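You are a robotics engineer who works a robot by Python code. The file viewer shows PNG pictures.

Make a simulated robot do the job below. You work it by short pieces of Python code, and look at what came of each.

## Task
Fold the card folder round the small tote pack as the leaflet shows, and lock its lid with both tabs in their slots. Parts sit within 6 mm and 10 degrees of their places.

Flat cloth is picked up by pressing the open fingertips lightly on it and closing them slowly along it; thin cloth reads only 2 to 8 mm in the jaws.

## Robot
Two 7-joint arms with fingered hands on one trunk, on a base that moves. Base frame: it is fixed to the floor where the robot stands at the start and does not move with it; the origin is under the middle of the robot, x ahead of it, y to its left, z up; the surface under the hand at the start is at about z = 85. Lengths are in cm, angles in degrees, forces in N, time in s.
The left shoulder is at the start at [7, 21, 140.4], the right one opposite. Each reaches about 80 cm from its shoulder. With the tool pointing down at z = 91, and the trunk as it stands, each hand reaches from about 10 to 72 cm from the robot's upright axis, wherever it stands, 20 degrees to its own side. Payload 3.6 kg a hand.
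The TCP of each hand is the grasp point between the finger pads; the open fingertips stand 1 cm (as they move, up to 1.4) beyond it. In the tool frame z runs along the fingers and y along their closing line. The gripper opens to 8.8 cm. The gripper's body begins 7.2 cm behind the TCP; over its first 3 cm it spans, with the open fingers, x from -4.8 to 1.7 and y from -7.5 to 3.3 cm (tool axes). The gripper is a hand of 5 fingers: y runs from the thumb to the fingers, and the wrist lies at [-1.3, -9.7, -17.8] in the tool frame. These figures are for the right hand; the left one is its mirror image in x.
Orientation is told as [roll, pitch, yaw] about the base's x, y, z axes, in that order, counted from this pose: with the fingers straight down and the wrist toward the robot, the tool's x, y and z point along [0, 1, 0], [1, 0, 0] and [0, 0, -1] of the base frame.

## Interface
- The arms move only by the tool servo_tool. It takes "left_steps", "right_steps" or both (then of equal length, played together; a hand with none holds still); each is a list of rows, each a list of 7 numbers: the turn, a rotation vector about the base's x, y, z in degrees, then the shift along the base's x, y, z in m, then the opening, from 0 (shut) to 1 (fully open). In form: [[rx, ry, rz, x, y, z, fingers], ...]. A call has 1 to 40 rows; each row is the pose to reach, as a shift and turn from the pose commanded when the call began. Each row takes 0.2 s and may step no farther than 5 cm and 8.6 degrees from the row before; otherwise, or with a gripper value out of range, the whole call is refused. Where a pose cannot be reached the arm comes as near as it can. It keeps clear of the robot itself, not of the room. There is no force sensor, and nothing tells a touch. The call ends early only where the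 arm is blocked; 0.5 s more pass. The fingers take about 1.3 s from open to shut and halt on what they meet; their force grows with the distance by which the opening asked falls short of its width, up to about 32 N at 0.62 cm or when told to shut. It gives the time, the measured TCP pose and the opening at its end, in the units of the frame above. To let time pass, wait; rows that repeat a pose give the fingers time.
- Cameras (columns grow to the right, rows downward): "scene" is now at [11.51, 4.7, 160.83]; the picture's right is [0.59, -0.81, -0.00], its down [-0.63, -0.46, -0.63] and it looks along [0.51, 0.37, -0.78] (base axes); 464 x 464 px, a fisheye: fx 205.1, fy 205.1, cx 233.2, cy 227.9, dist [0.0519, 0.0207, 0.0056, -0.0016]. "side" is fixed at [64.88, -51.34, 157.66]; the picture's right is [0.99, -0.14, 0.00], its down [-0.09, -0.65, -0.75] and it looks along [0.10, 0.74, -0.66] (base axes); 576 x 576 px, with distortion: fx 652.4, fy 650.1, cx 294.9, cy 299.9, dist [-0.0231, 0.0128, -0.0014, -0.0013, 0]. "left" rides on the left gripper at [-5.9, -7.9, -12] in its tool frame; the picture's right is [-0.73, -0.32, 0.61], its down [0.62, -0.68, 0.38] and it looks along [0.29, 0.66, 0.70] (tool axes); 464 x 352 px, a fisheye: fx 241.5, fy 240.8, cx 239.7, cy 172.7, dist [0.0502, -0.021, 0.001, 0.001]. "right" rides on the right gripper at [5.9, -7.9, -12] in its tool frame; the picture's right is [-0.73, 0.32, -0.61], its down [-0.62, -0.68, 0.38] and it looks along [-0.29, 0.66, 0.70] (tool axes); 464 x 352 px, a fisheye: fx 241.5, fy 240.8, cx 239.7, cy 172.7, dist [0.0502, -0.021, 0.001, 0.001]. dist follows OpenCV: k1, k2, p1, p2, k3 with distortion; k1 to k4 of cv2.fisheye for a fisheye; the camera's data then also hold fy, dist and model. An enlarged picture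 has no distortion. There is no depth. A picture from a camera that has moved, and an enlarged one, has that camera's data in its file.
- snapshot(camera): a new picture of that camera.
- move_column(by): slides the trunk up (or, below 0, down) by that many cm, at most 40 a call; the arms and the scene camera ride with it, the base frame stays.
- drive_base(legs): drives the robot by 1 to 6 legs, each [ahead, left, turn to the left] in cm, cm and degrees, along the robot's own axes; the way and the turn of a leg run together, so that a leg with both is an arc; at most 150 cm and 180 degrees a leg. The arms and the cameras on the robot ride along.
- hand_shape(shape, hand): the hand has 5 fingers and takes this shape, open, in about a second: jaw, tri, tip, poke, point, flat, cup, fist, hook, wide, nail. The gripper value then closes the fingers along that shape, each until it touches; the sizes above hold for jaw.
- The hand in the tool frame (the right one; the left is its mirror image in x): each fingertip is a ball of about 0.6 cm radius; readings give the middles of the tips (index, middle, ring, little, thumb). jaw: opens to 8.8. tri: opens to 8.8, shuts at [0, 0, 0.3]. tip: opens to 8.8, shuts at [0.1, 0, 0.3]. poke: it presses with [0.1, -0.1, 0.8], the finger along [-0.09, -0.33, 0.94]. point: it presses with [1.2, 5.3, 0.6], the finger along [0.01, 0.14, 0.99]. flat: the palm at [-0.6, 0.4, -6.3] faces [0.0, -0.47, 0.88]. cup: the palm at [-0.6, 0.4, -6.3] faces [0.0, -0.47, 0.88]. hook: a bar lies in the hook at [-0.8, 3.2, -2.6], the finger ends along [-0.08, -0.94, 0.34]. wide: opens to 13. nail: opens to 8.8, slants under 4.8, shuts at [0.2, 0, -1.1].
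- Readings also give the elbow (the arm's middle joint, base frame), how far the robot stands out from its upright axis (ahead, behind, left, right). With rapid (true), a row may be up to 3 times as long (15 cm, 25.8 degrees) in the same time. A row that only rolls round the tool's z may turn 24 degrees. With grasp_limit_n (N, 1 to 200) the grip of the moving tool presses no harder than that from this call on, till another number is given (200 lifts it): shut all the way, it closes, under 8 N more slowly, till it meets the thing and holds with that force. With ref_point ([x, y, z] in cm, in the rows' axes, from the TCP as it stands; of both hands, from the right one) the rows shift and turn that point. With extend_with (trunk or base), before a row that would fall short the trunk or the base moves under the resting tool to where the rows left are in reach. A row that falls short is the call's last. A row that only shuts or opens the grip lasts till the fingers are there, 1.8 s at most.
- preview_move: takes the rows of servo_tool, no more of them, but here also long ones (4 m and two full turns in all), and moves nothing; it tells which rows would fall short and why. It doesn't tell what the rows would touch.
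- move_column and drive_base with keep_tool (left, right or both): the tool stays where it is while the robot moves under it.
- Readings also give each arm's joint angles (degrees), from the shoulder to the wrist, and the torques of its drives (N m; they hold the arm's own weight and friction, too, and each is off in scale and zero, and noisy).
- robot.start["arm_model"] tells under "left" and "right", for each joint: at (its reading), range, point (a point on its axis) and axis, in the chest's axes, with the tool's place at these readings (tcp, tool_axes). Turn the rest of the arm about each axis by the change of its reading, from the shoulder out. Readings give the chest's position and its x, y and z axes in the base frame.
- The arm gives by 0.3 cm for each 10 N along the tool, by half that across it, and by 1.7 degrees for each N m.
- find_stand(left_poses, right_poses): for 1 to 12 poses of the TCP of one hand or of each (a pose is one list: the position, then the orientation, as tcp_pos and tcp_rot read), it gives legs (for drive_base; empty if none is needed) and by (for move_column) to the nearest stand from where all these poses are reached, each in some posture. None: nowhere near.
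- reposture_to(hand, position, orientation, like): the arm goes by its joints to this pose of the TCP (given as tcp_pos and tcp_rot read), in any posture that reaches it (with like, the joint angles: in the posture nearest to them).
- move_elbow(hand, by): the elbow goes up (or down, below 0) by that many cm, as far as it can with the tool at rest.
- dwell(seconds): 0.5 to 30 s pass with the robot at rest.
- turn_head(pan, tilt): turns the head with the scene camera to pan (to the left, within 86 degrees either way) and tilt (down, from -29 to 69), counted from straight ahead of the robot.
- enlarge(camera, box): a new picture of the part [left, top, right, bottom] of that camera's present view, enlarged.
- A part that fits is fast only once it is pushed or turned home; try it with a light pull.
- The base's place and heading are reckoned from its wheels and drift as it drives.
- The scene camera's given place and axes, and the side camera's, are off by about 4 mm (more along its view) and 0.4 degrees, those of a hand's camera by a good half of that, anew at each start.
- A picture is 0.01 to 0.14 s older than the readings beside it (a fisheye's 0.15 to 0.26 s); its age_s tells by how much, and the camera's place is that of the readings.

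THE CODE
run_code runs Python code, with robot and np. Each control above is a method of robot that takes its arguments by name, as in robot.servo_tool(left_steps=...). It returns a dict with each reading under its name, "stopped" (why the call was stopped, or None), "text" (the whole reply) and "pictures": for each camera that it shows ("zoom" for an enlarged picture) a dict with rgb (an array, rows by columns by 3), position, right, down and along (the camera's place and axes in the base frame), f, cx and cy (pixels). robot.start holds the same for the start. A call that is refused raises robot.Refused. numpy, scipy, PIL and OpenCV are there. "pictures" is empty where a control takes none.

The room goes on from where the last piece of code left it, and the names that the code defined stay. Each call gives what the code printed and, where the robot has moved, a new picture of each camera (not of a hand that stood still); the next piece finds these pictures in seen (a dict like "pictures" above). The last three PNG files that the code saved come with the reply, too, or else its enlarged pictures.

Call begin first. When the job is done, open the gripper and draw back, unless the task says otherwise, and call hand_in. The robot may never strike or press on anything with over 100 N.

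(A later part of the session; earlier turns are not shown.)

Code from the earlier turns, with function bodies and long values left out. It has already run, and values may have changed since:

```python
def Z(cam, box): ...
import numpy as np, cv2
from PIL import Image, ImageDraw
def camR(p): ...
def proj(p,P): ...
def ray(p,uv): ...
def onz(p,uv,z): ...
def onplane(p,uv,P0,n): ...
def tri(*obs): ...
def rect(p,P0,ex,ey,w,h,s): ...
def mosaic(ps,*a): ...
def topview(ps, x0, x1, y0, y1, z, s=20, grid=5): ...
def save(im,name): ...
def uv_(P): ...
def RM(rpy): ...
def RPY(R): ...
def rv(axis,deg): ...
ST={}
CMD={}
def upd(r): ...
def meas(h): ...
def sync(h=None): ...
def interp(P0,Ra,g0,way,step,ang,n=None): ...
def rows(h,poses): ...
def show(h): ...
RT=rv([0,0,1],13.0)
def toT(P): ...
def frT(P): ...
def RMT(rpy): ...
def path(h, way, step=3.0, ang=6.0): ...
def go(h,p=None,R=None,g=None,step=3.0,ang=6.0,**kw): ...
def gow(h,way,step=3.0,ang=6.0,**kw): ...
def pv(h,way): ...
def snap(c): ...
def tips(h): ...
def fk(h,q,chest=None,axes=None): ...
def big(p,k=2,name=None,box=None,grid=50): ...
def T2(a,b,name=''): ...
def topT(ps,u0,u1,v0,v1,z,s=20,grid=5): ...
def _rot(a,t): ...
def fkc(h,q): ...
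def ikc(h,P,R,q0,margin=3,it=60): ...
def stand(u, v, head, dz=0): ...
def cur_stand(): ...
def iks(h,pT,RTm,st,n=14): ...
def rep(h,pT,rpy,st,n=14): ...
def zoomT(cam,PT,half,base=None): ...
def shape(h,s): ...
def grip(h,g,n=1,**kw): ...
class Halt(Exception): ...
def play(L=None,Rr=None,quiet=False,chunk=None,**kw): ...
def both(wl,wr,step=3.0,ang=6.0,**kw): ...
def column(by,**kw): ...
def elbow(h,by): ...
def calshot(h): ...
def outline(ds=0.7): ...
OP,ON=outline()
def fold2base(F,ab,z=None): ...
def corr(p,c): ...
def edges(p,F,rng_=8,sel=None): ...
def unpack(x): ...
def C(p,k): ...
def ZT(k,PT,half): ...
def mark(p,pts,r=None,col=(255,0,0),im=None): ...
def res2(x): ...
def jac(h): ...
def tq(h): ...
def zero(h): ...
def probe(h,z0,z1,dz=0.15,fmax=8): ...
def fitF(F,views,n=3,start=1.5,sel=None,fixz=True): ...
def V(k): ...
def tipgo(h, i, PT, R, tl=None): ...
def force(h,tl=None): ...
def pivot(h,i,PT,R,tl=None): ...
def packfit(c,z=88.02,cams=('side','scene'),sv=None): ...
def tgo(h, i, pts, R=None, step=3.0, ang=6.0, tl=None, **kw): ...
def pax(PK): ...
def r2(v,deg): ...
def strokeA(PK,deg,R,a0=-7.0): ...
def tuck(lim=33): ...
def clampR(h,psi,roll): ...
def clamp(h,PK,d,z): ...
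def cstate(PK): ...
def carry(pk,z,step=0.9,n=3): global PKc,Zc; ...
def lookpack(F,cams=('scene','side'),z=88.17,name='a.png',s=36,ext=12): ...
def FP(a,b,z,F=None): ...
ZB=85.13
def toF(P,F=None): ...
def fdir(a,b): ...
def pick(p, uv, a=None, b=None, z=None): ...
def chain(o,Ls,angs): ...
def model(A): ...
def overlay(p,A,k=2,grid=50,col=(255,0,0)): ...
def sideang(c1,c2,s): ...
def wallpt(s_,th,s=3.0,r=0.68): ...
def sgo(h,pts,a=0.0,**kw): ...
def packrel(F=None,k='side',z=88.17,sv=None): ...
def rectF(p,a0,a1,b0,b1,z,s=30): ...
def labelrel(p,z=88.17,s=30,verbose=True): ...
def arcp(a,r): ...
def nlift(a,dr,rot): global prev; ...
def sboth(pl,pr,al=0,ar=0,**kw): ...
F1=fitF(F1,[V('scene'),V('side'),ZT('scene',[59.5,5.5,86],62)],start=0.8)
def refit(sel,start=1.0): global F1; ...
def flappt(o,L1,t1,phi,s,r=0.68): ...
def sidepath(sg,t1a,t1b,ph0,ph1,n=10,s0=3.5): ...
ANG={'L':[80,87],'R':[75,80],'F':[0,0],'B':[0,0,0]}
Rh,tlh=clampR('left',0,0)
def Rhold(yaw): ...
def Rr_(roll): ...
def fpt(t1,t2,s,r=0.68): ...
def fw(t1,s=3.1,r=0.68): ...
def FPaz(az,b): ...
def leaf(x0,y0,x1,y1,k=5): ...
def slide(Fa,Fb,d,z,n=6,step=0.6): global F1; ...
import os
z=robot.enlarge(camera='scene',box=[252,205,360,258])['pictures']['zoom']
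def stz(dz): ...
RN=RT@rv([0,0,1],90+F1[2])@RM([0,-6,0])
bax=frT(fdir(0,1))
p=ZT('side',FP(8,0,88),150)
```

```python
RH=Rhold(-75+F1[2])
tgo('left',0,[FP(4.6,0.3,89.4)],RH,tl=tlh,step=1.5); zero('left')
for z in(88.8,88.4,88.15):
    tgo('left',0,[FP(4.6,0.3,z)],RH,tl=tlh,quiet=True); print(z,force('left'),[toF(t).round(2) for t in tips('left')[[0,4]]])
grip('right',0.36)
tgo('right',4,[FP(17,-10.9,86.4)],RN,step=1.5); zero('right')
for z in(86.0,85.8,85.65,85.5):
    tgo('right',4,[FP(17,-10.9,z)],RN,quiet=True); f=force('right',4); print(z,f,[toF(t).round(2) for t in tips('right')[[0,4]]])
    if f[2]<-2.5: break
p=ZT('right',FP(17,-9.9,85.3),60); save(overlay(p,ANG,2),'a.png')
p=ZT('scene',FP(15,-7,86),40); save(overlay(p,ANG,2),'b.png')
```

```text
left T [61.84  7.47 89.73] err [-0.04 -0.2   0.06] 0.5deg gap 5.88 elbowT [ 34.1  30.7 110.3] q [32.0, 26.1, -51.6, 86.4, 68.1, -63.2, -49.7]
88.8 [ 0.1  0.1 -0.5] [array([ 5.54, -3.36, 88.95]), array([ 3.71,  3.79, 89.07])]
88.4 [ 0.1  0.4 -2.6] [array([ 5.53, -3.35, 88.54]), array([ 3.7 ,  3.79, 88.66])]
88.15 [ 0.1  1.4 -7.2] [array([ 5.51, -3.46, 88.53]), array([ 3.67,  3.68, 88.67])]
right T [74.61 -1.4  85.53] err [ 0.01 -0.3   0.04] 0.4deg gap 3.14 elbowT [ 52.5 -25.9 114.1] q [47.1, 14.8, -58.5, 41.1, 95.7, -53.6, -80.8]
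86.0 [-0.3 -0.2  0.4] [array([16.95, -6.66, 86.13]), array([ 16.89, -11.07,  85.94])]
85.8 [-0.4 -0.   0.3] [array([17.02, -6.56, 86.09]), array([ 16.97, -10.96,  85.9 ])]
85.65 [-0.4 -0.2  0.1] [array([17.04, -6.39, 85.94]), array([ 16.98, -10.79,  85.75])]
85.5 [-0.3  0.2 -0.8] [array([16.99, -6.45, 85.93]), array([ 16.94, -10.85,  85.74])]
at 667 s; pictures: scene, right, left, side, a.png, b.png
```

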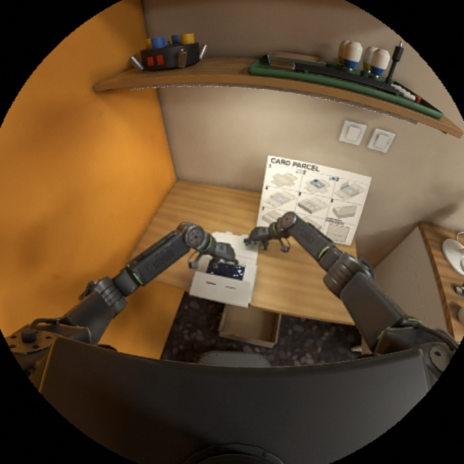

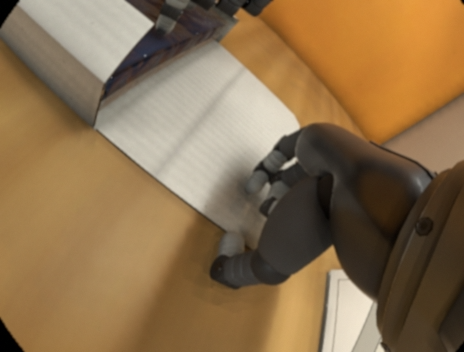

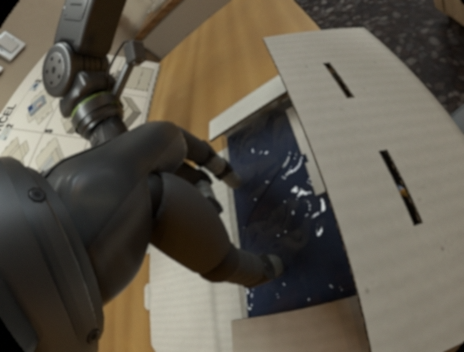

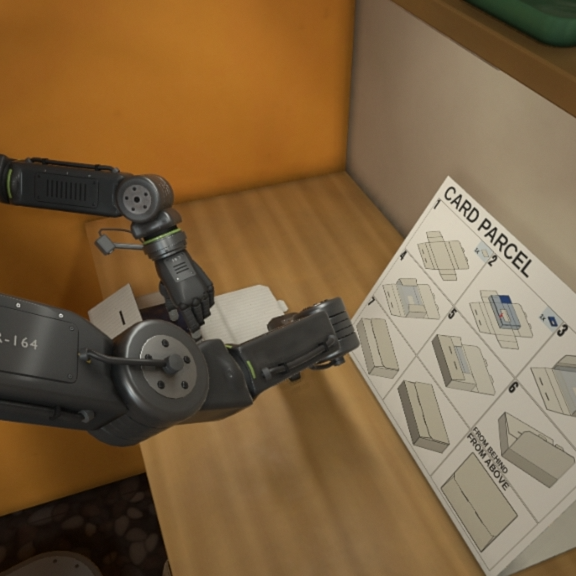

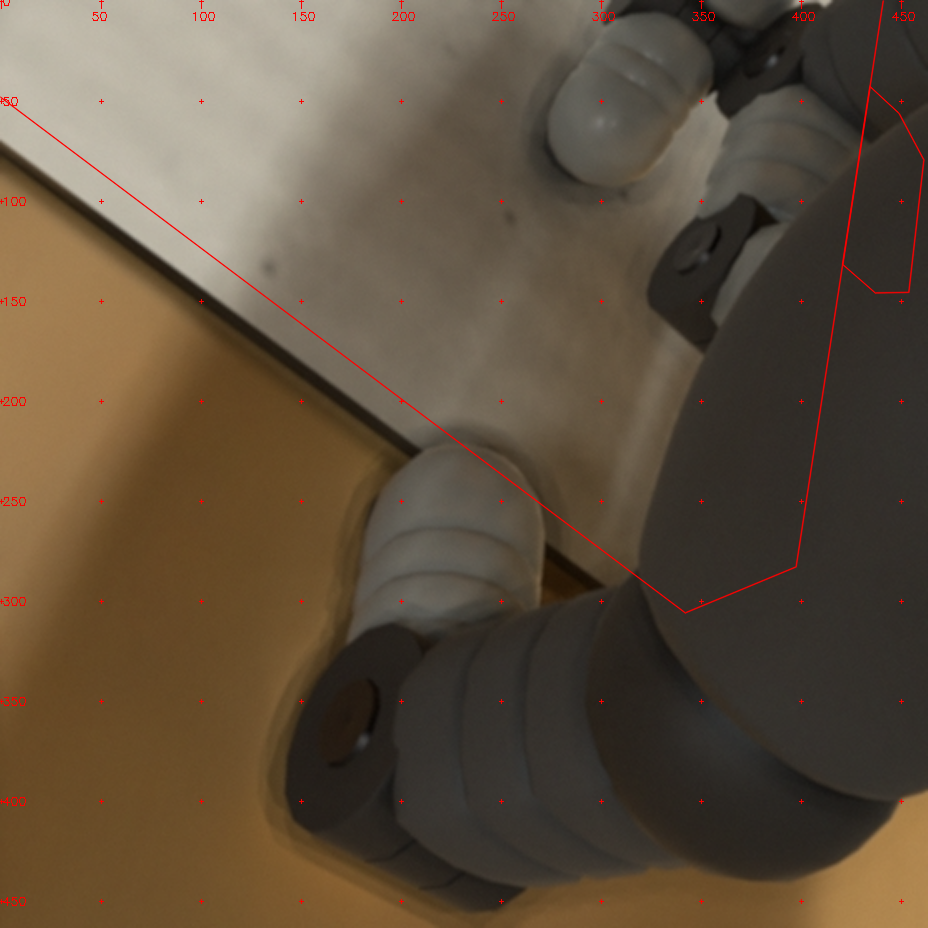

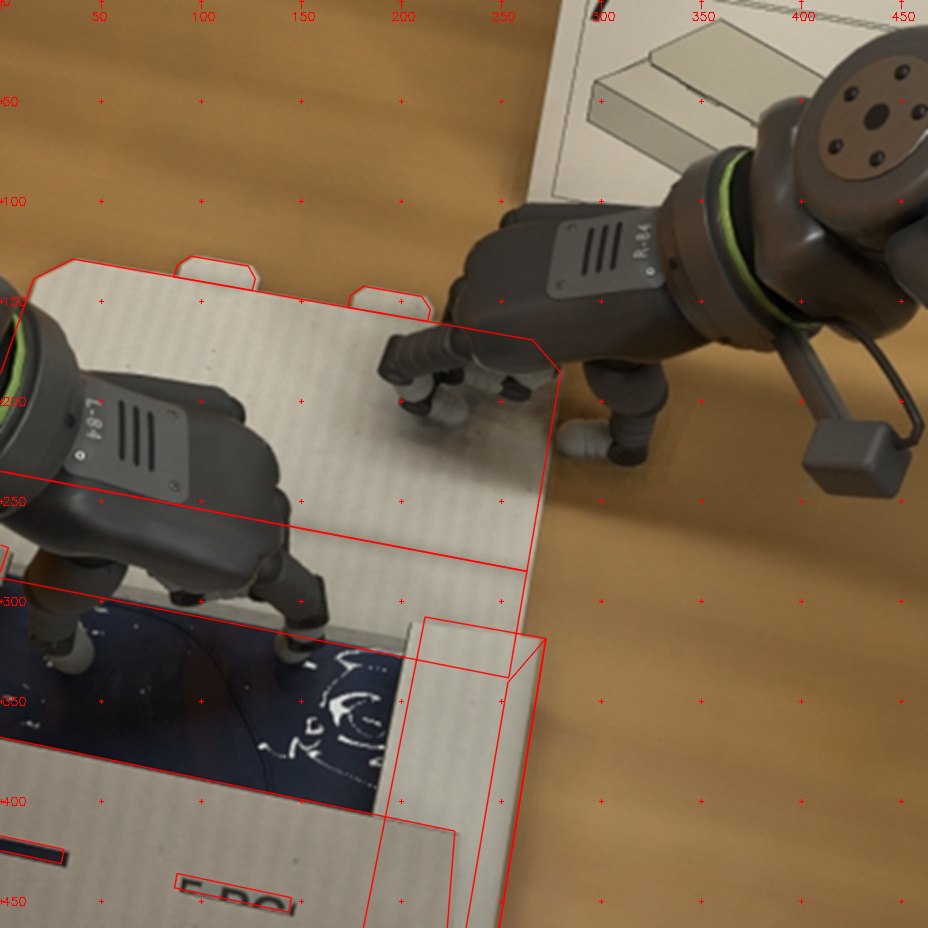

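```python
tgo('left',0,[FP(4.6,0.3,87.5)],RH,tl=tlh,quiet=True); print(force('left'),[toF(t).round(2) for t in tips('left')[[0,4]]])
RN=RT@rv([0,0,1],90+F1[2])@RM([0,-8,0])
tgo('right',4,[FP(17,-10.9,85.45)],RN,quiet=True); print(force('right',4),[toF(t).round(2) for t in tips('right')[[0,4]]])
for b in np.arange(-10.7,-9.5,0.15):
    tgo('right',4,[FP(17,b,85.45)],RN,quiet=True); f=force('right',4); print(round(b,2),f,[toF(t).round(2) for t in tips('right')[[0,4]]])
    if f[1]>4.5: break
p=ZT('right',FP(17,-9.9,85.3),60); save(overlay(p,ANG,2),'a.png')
p=ZT('scene',FP(15,-7,86),40); save(overlay(p,ANG,2),'b.png')
```

```text
[  1.1   2.6 -20. ] [array([ 5.5 , -3.15, 88.54]), array([ 3.68,  3.53, 88.55])]
[-0.6  0.1 -0.3] [array([16.94, -6.42, 86.11]), array([ 16.96, -10.9 ,  85.56])]
-10.7 [-0.3  0.7 -0.8] [array([16.93, -6.28, 86.11]), array([ 16.88, -10.67,  85.66])]
-10.55 [ 0.2  0.8 -1. ] [array([17.15, -6.24, 86.17]), array([ 17.11, -10.74,  85.71])]
-10.4 [-1.7  4.9 -2.8] [array([17.02, -6.13, 86.18]), array([ 17.02, -10.67,  85.66])]
at 672 s; pictures: scene, right, left, side, a.png, b.png
```

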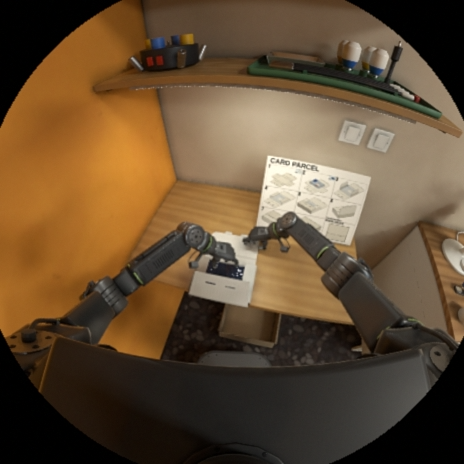

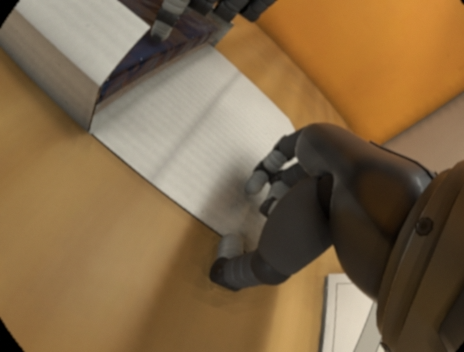

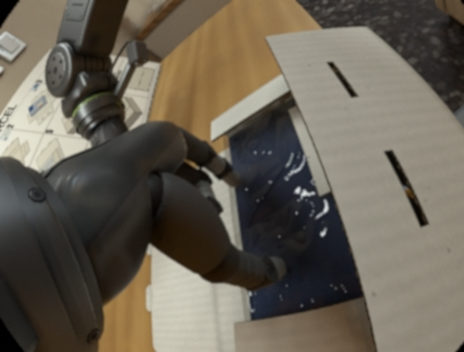

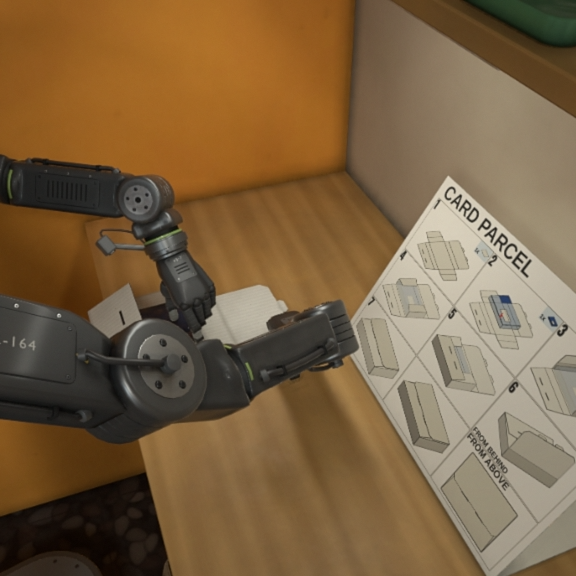

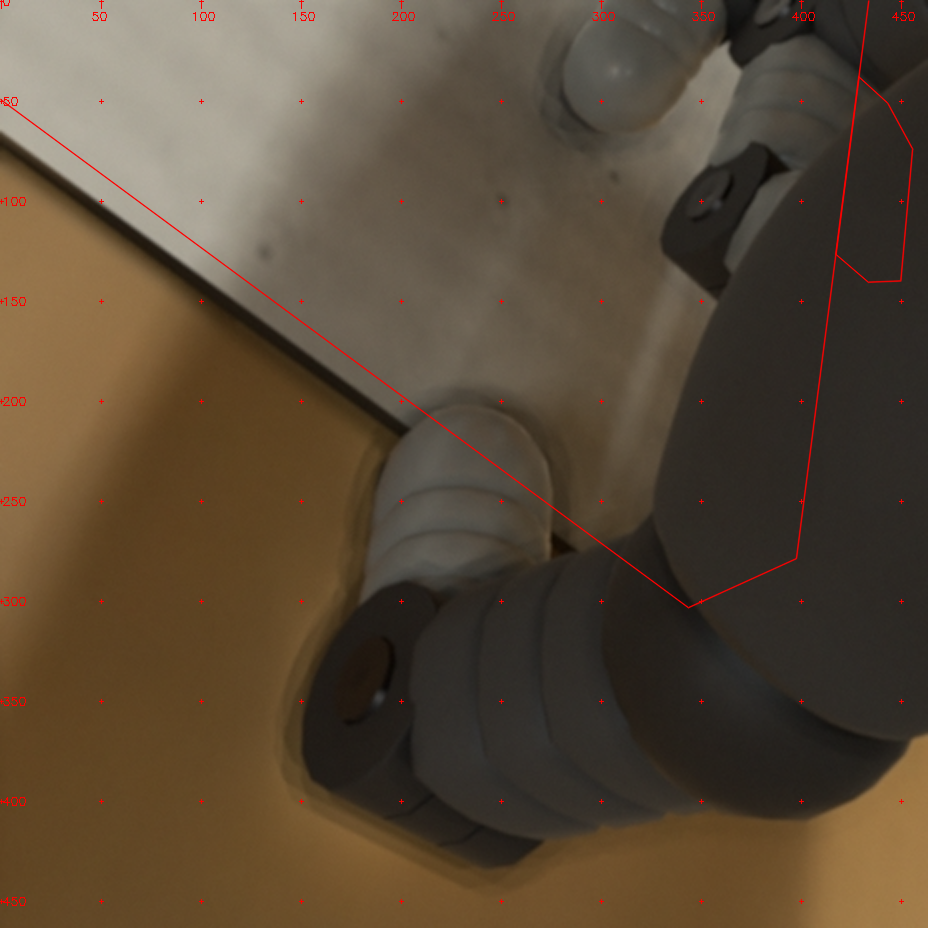

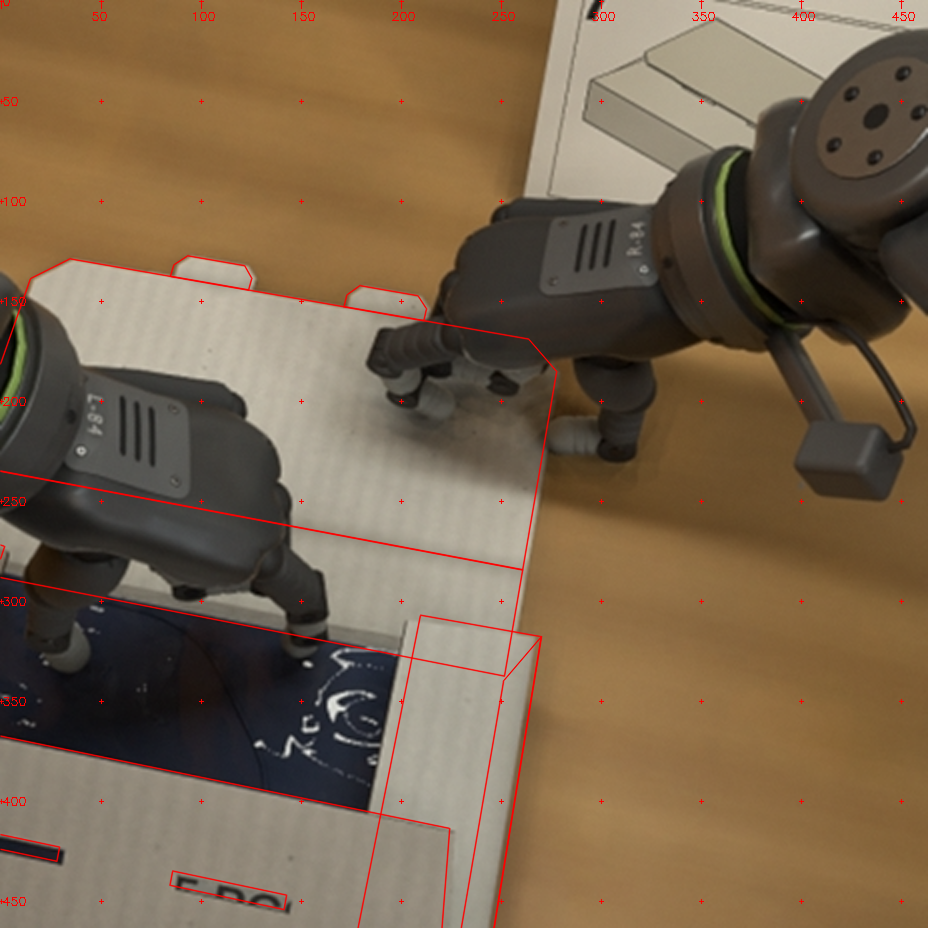

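```python
for b,z in((-10.3,85.55),(-10.2,85.62)):
    tgo('right',4,[FP(17,b,z)],RN,quiet=True); f=force('right',4); print(round(b,2),f,[toF(t).round(2) for t in tips('right')[[0,4]]])
def lidlift(ths,b,a0=17,z0=85.62,R_=None,k=1.0):
    R_=RN if R_ is None else R_
    w=[]
    for th in ths:
        t=np.radians(th); d=np.array([a0-7.37,z0-ZB])
        q=np.array([d[0]*np.cos(t)-d[1]*np.sin(t),d[0]*np.sin(t)+d[1]*np.cos(t)])
        w.append((FP(7.37+q[0],b,ZB+q[1]),rv(frT(fdir(0,1)),-th*k)@R_))
    tgo('right',4,w,step=0.5,ang=2.5,quiet=True)
    print(ths[-1],force('right',4),[toF(t).round(2) for t in tips('right')[[0,4]]])
lidlift([1],-10.2); lidlift([2.5],-10.2); lidlift([5],-10.2)
p=ZT('right',FP(17,-9.9,85.8),60); save(overlay(p,ANG,2),'a.png')
p=ZT('scene',FP(15,-7,86),40); save(overlay(p,ANG,2),'b.png')
```

```text
-10.3 [-2.7  5.8 -0.7] [array([17.02, -6.06, 86.13]), array([ 17.03, -10.6 ,  85.61])]
-10.2 [-2.1  6.6  0.4] [array([16.96, -5.97, 86.12]), array([ 16.96, -10.51,  85.6 ])]
1 [-2.1  5.8  0. ] [array([16.9 , -5.85, 86.3 ]), array([ 16.79, -10.36,  85.95])]
2.5 [0.1 6.  0.8] [array([16.95, -5.79, 86.37]), array([ 16.91, -10.18,  85.93])]
5 [0.6 3.2 1.2] [array([16.71, -5.93, 86.89]), array([ 16.69, -10.31,  86.53])]
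at 676 s; pictures: scene, right, side, a.png, b.png
```

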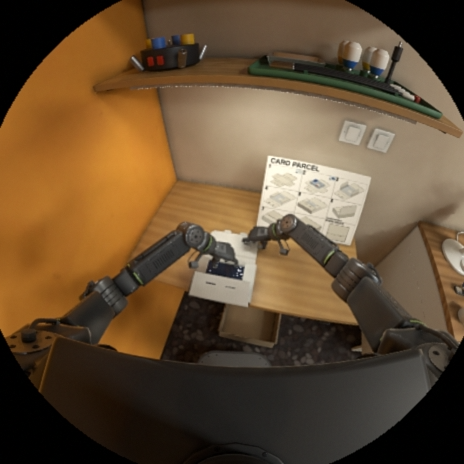

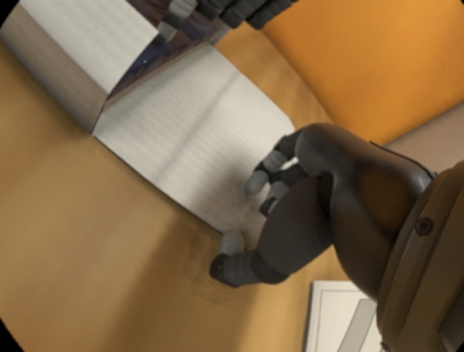

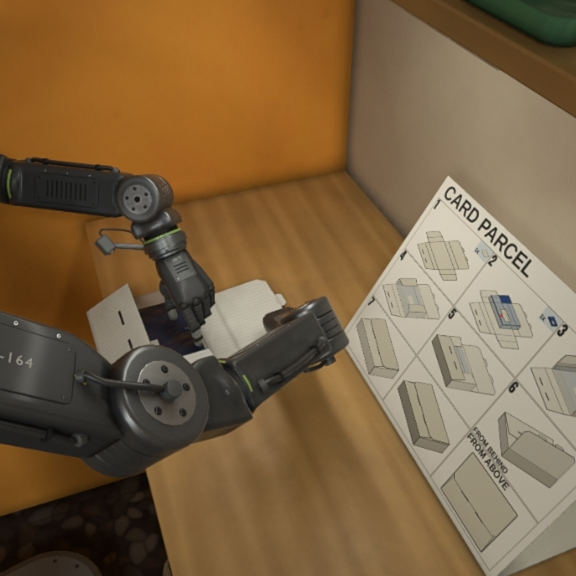

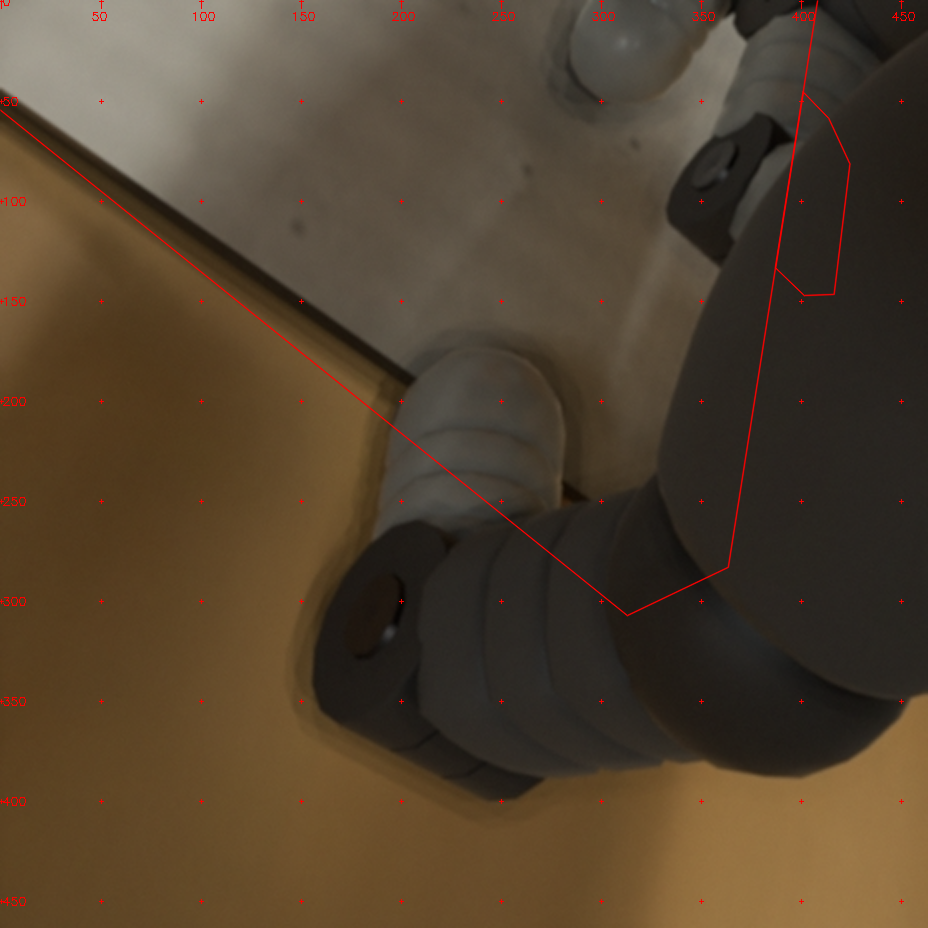

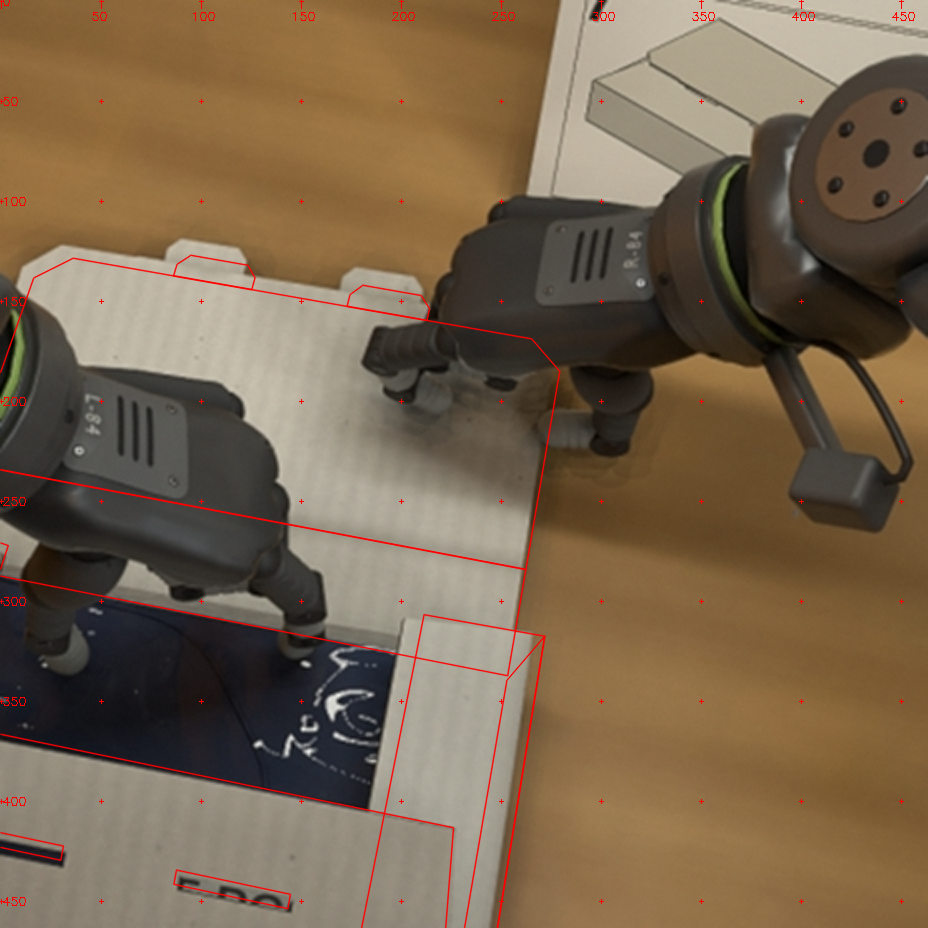

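```python
lidlift([5],-10.05); lidlift([8],-10.03); lidlift([12],-10.0); lidlift([16,20],-10.0)
A=dict(ANG); A['B']=[20,0,0]
p=ZT('right',FP(16.4,-9.9,88.5),80); save(overlay(p,A,2),'a.png')
p=ZT('scene',FP(12,-3,87),55); save(overlay(p,A,2),'b.png')
```

```text
5 [1.1 3.1 1.4] [array([16.75, -5.89, 86.92]), array([ 16.72, -10.27,  86.55])]
8 [-0.3 -1.5  1.6] [array([16.72, -5.76, 87.55]), array([ 16.68, -10.15,  87.06])]
12 [ 0.4 -1.   1.5] [array([16.61, -5.62, 88.27]), array([ 16.6 , -10.02,  87.81])]
20 [ 0.6 -0.8  1.7] [array([16.22, -5.62, 89.69]), array([ 16.28, -10.02,  89.21])]
at 680 s; pictures: scene, right, side, a.png, b.png
```

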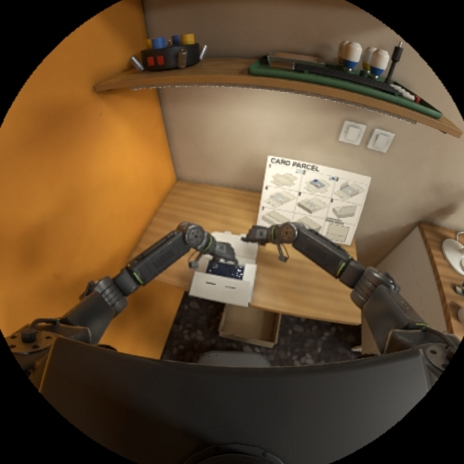

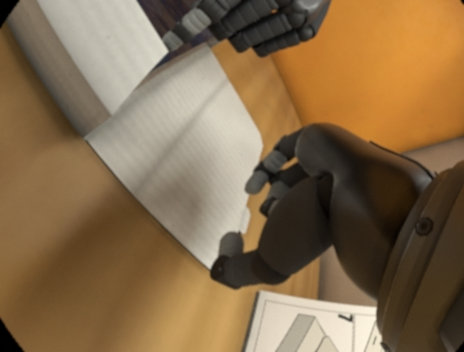

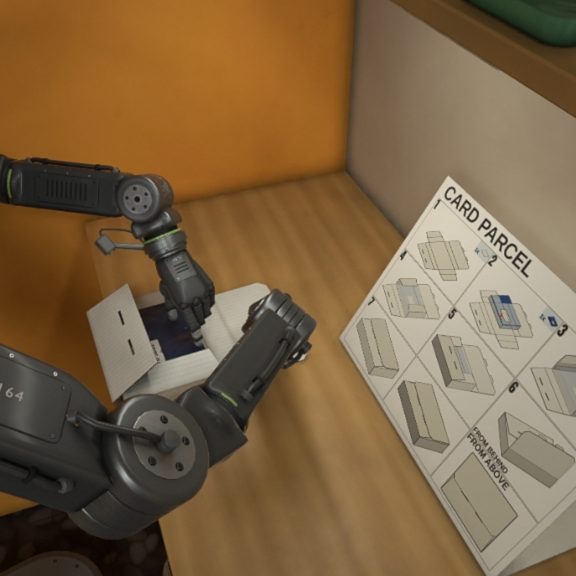

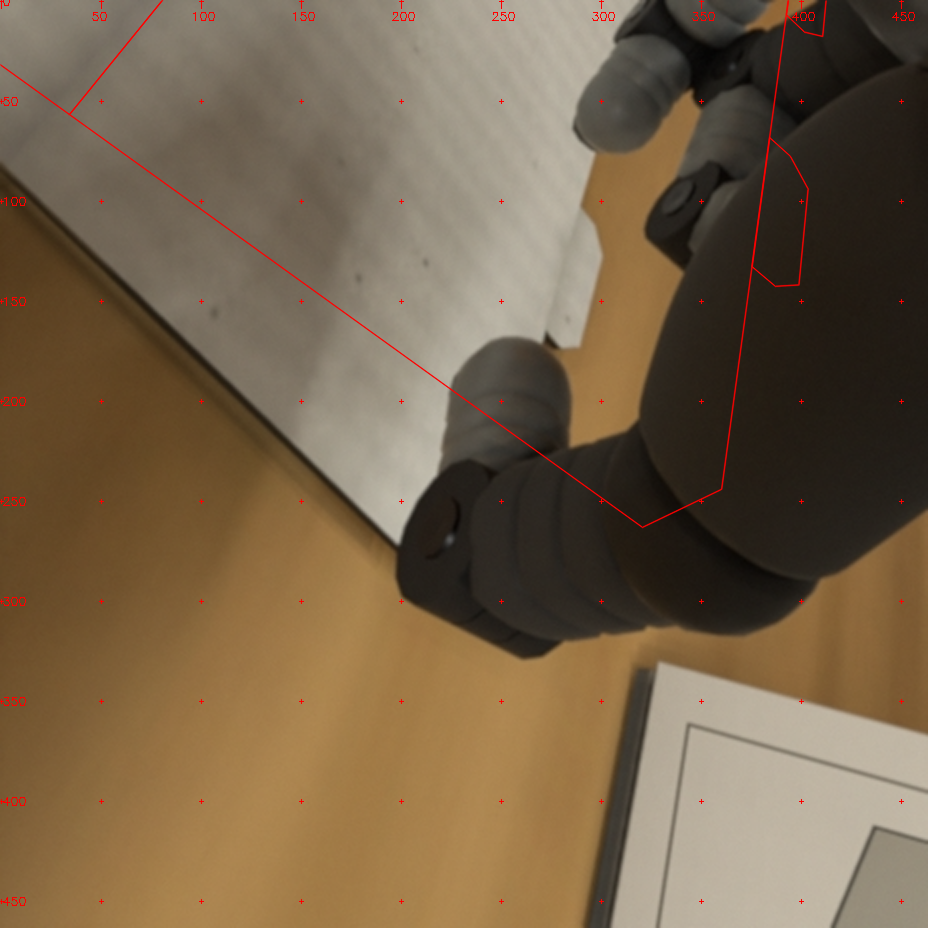

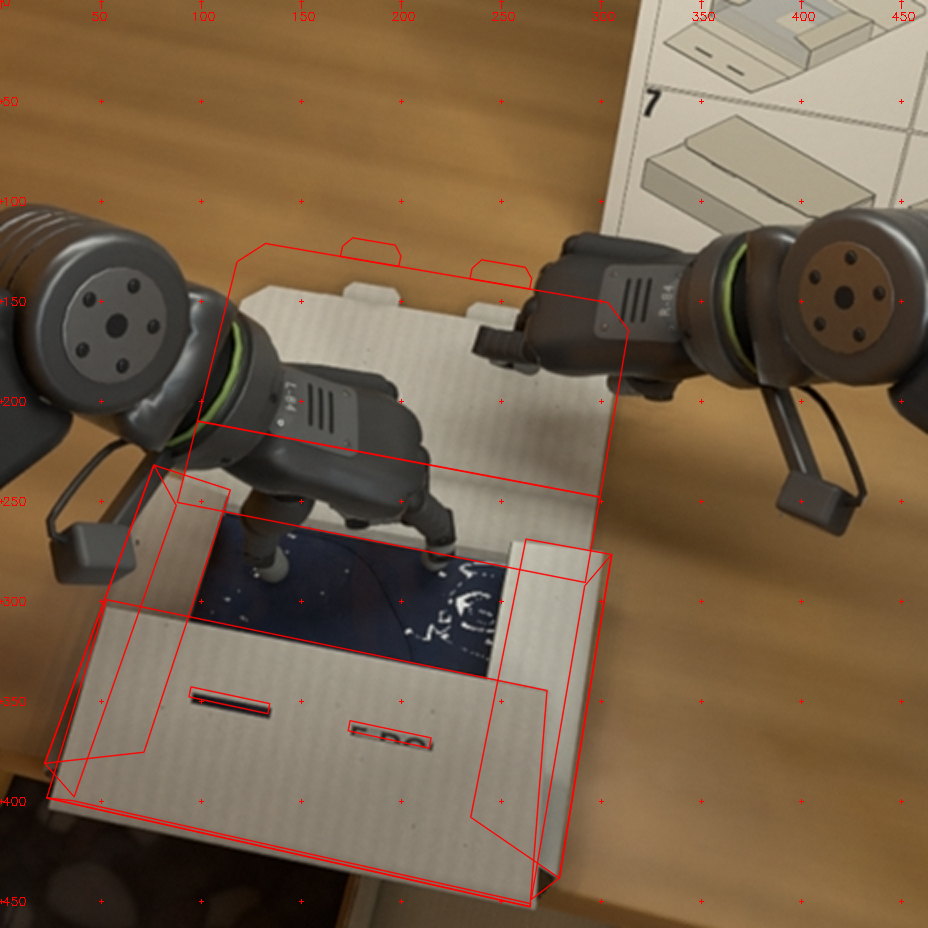

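```python
tgo('right',4,[FP(15,-19,93)],RN)
Fo=F1.copy()
sel=np.array([(q[0]>11 and (q[1]<0 or q[0]>17)) for q in OP])
G=fitF(F1,[V('scene'),ZT('scene',FP(12,0,86),50)],start=1.0,sel=sel); print(Fo,G)
p=ZT('scene',FP(8,-3,87),60); save(overlay(p,ANG,2),'a.png')
p=ZT('side',FP(8,-3,87),140); save(overlay(p,ANG,2),'b.png')
print(force('left'))
```

```text
right T [72.97 -9.15 92.45] err [ 0.12 -0.14  0.25] 0.4deg gap 3.14 elbowT [ 51.  -37.1 116.1] q [44.9, 36.4, -59.3, 70.1, 99.9, -55.8, -70.4]
folder [57.33  7.36  2.02] res 0.071 50
[57.28041725  7.29084271  1.29344273 85.2         1.        ] [57.3332521   7.36140044  2.01532558 85.2         1.        ]
[  0.2   0.9 -18.4]
at 681 s; pictures: scene, right, side, a.png, b.png
```

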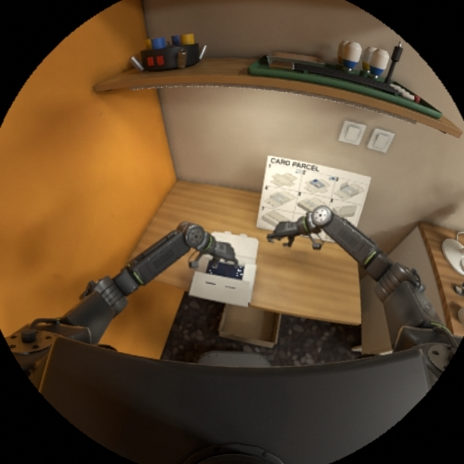

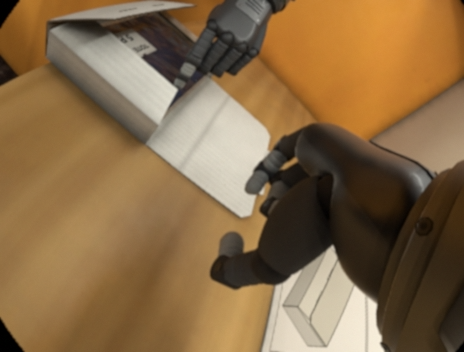

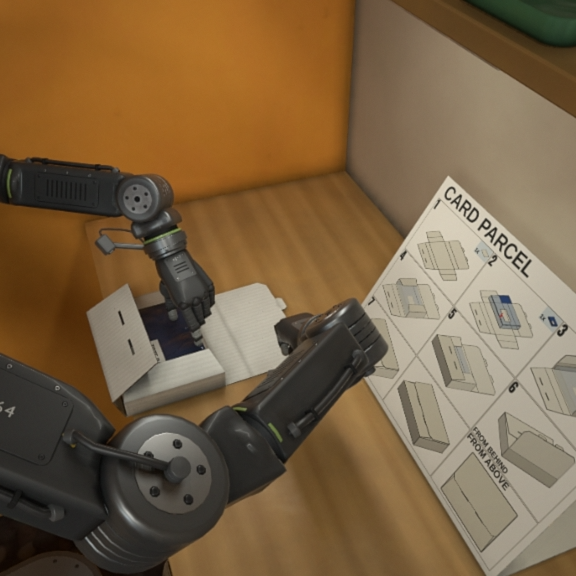

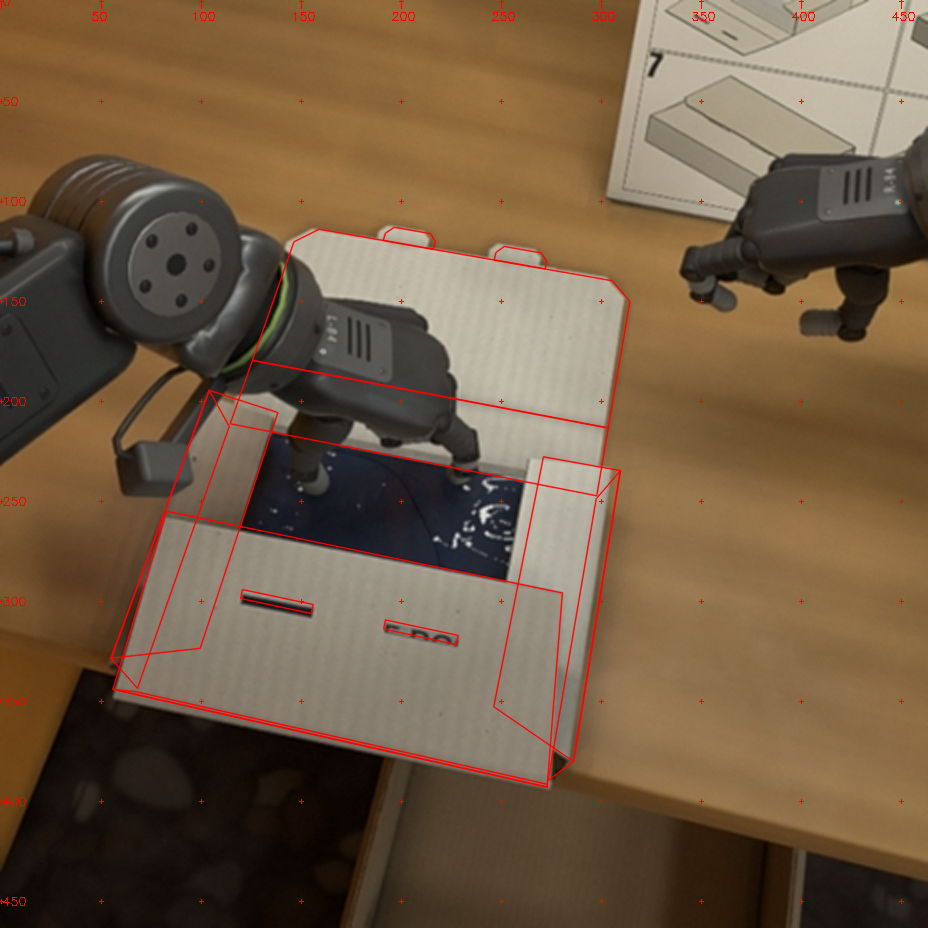

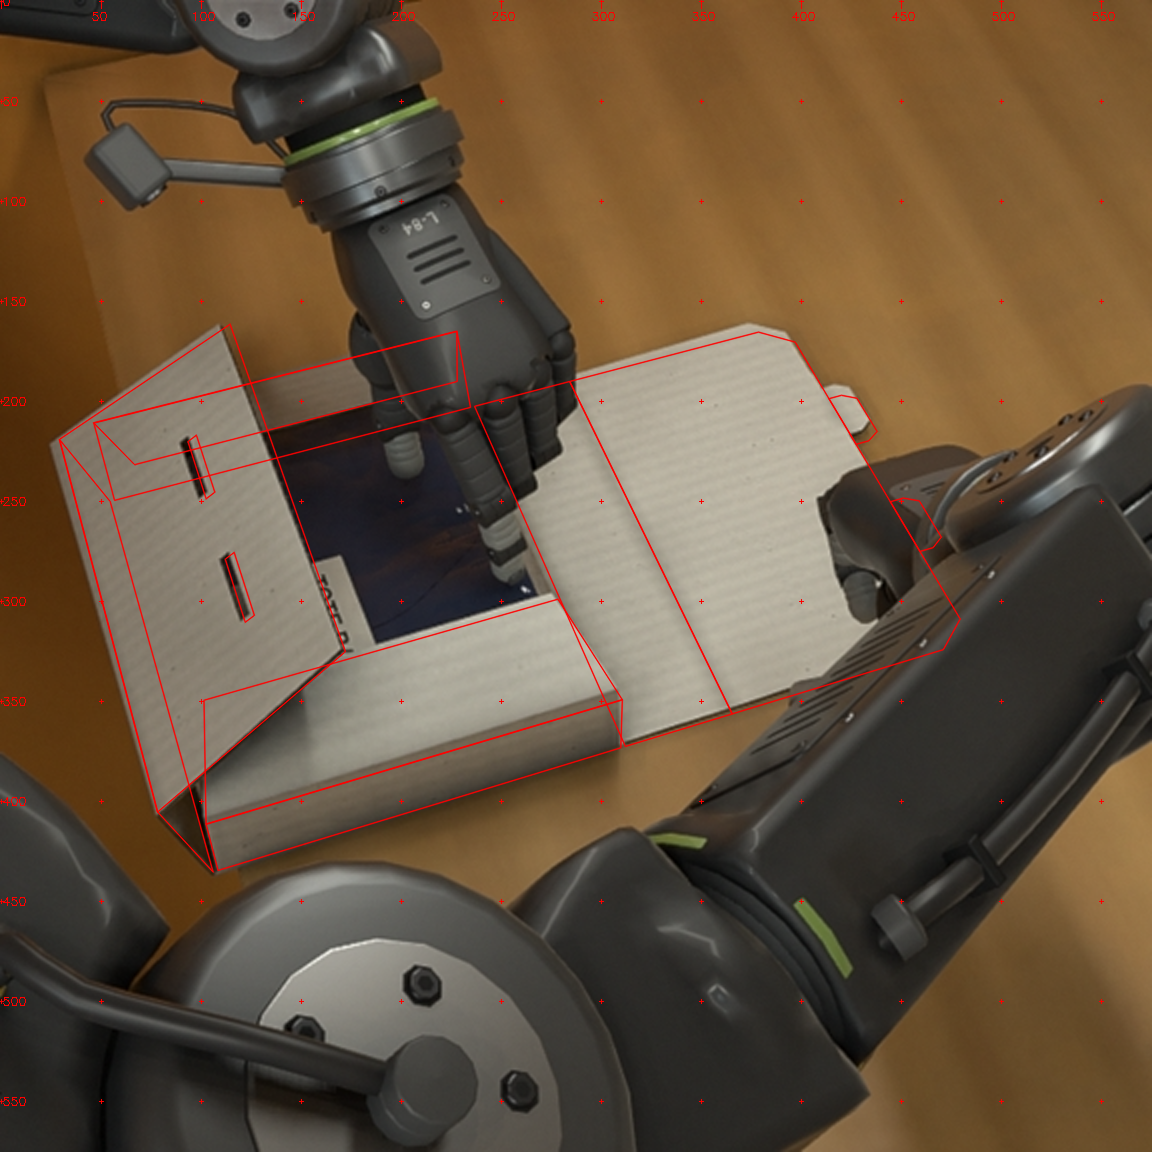

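```python
Pl=toT(CMD['left'][0]); go('left',Pl+[0,0,-0.5],quiet=True); go('left',Pl+[0,0,-0.9],quiet=True); print(force('left'),[toF(t).round(2) for t in tips('left')[[0,4]]])
G=fitF(G,[V('scene'),ZT('scene',FP(12,0,86),50)],start=1.0,sel=sel); F1=G.copy()
RN=RT@rv([0,0,1],90+F1[2])@RM([0,-5.5,0]); a0=18.9
tgo('right',4,[FP(a0,-11.2,88),FP(a0,-11.0,86.2)],RN,step=2); tgo('right',4,[FP(a0,-10.9,86.0)],RN,quiet=True); zero('right')
for z in(85.6,85.45,85.35):
    tgo('right',4,[FP(a0,-10.9,z)],RN,quiet=True); f=force('right',4); print(z,f,[toF(t).round(2) for t in tips('right')[[0,4]]])
    if f[2]<-2: break
zc=z
for b in np.arange(-10.6,-9.5,0.15):
    tgo('right',4,[FP(a0,b,zc)],RN,quiet=True); f=force('right',4); print(round(b,2),f,[toF(t).round(2) for t in tips('right')[[0,4]]])
    if f[1]>7.5: break
bc=b
p=ZT('right',FP(a0,-9.9,85.3),40); save(overlay(p,ANG,2),'a.png')
p=ZT('scene',FP(a0,-9,86),39); save(overlay(p,ANG,2),'b.png')
```

```text
[  2.2   3.1 -35.2] [array([ 5.59, -3.32, 88.7 ]), array([ 3.5 ,  3.52, 88.75])]
folder [57.34  7.31  1.97] res 0.101 51
right T [76.52 -1.04 85.56] err [-0.21 -0.33  0.26] 0.4deg gap 3.14 elbowT [ 54.1 -19.2 116.9] q [54.8, 3.3, -56.4, 14.3, 100.9, -57.8, -96.1]
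MSG ['right hand out of reach, approached as far as the arm can: row 1 (row 1: the arm is stretched; short by 0.6 cm and 0.0 degrees)']
right T [76.19 -0.8  85.46] err [-0.53 -0.19  0.76] 0.3deg gap 3.14 elbowT [ 54.2 -17.6 117.9] q [56.4, -0.2, -48.3, 6.6, 95.0, -58.9, -100.5]
Traceback (most recent call last):
  File "code104", line 6, in <module>
    tgo('right',4,[FP(a0,-10.9,z)],RN,quiet=True); f=force('right',4); print(z,f,[toF(t).round(2) for t in tips('right')[[0,4]]])
    ~~~^^^^^^^^^^^^^^^^^^^^^^^^^^^^^^^^^^^^^^^^^^
  File "code36", line 8, in tgo
    return gow(h,way,step,ang,**kw)
Halt: None
at 687 s; pictures: scene, right, left, side, 941_zoom.png
```

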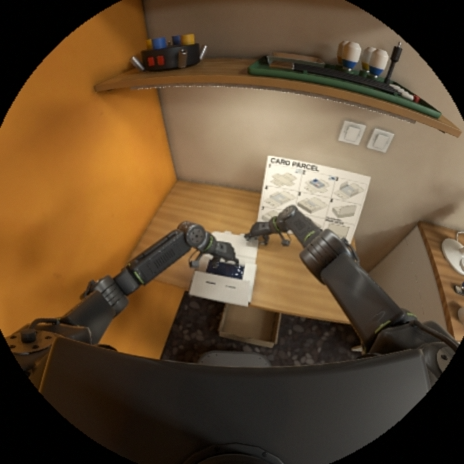

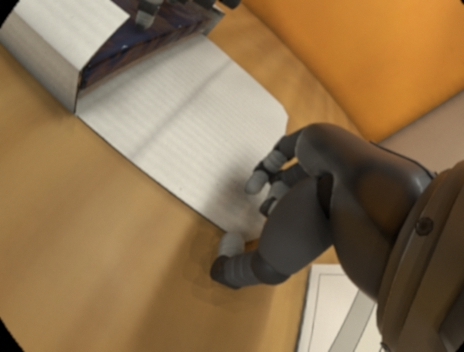

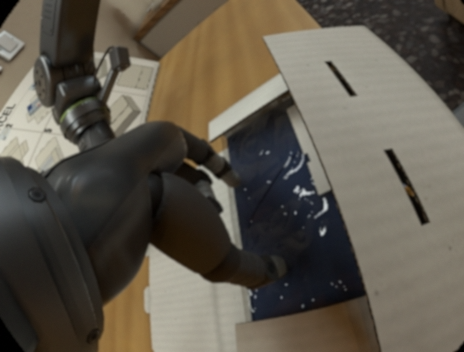

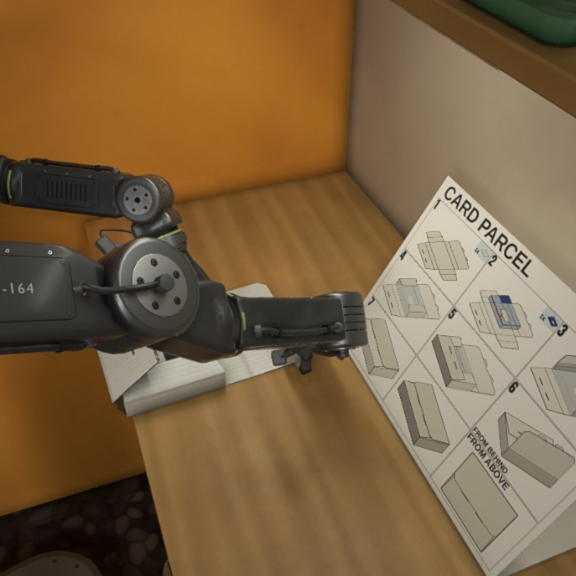

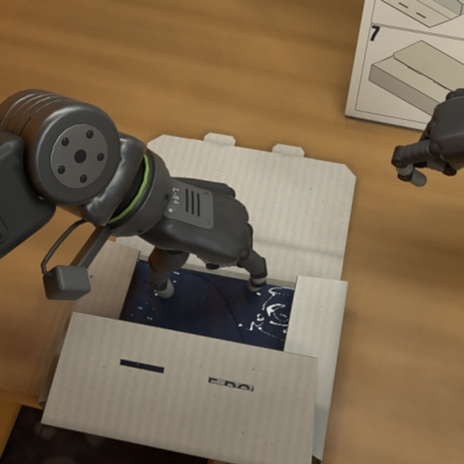

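```python
tgo('right',4,[FP(17,-11.5,96)],RN)
tgo('left',0,[FP(4.6,0.3,96)],RH,tl=tlh)
column(-5)
tgo('left',0,[FP(4.8,0.3,89.4)],RH,tl=tlh,step=1.5); zero('left')
for z in(88.4,87.6,86.9):
    tgo('left',0,[FP(4.8,0.3,z)],RH,tl=tlh,quiet=True); print(z,force('left'),[toF(t).round(2) for t in tips('left')[[0,4]]])
show('left')
G=fitF(G,[V('scene'),ZT('scene',FP(12,0,86),50)],start=1.0,sel=sel&(OP[:,1]>-6)|(sel&(OP[:,0]<14)))
a0=18.5
tgo('right',4,[FP(a0,-11.2,88),FP(a0,-11.0,86.2)],RN,step=2); tgo('right',4,[FP(a0,-10.9,86.0)],RN,quiet=True); zero('right')
for z in(85.6,85.45,85.35):
    tgo('right',4,[FP(a0,-10.9,z)],RN,quiet=True); f=force('right',4); print(z,f,[toF(t).round(2) for t in tips('right')[[0,4]]])
    if f[2]<-2: break
zc=z
for b in np.arange(-10.6,-9.5,0.15):
    tgo('right',4,[FP(a0,b,zc)],RN,quiet=True); f=force('right',4); print(round(b,2),f,[toF(t).round(2) for t in tips('right')[[0,4]]])
    if f[1]>7.5: break
bc=b
p=ZT('right',FP(a0,-9.9,85.3),40); save(overlay(p,ANG,2),'a.png')
p=ZT('scene',FP(a0,-9,86),39); save(overlay(p,ANG,2),'b.png')
```

```text
right T [75.31 -1.17 94.95] err [ 0.46  0.11 -0.15] 0.4deg gap 3.14 elbowT [ 53.8 -29.2 116. ] q [50.4, 21.6, -55.2, 59.7, 87.7, -61.8, -63.5]
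left T [62.4   7.64 96.56] err [ 0.46 -0.1   0.29] 0.2deg gap 6.22 elbowT [ 35.5  32.5 112.1] q [37.8, 29.1, -51.6, 94.9, 70.3, -68.8, -41.2]
chest [18.76, -1.82, 128.49] None
left T [62.32  7.73 91.56] err [ 0.38 -0.01  0.29] 0.2deg gap 6.22 elbowT [ 35.5  32.3 107.5] q [38.1, 29.3, -52.2, 94.6, 70.6, -68.3, -41.3]
right T [75.53 -1.18 89.73] err [ 0.68  0.1  -0.37] 0.5deg gap 3.14 elbowT [ 53.3 -29.5 110.8] q [49.7, 21.8, -54.3, 60.8, 86.7, -62.1, -62.9]
left T [62.61  7.57 90.13] err [ 0.47 -0.18  0.46] 0.2deg gap 6.22 elbowT [ 35.6  31.9 107.2] q [37.3, 28.5, -52.7, 92.4, 70.2, -66.8, -43.1]
88.4 [ 1.5 -1.3 -2.1] [array([ 5.99, -3.45, 88.63]), array([ 4.13,  3.61, 88.79])]
87.6 [  0.2   2.6 -15.2] [array([ 6.19, -3.56, 88.44]), array([ 4.19,  3.5 , 88.6 ])]
86.9 [  0.6   5.4 -28.7] [array([ 6.19, -3.68, 88.64]), array([ 4.38,  3.59, 88.71])]
left T [62.64  7.32 88.94] err [ 0.5  -0.43  1.77] 0.3deg gap 5.96 elbowT [ 35.6  31.5 107. ] q [36.9, 27.4, -53.2, 89.6, 69.8, -65.5, -44.9]
folder [57.51  7.16  2.96] res 0.078 16
right T [76.52 -0.73 84.93] err [ 0.19 -0.   -0.37] 0.4deg gap 3.14 elbowT [ 53.6 -24.6 110.5] q [50.7, 13.0, -52.5, 40.4, 88.9, -60.5, -77.2]
85.6 [ 0.6  2.3 -6. ] [array([19.02, -6.69, 85.82]), array([ 18.99, -11.12,  85.63])]
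-10.6 [-0.1  2.3 -6.8] [array([18.98, -6.17, 85.78]), array([ 18.95, -10.6 ,  85.59])]
-10.45 [ 0.2  3.  -8. ] [array([18.97, -6.14, 85.84]), array([ 18.92, -10.65,  85.64])]
-10.3 [-0.1  4.4 -9.8] [array([19.02, -5.9 , 85.84]), array([ 18.98, -10.6 ,  85.6 ])]
-10.15 [-1.4  8.3 -8.5] [array([19.  , -5.76, 85.84]), array([ 19.  , -10.51,  85.53])]
at 702 s; pictures: scene, right, left, side, a.png, b.png
```

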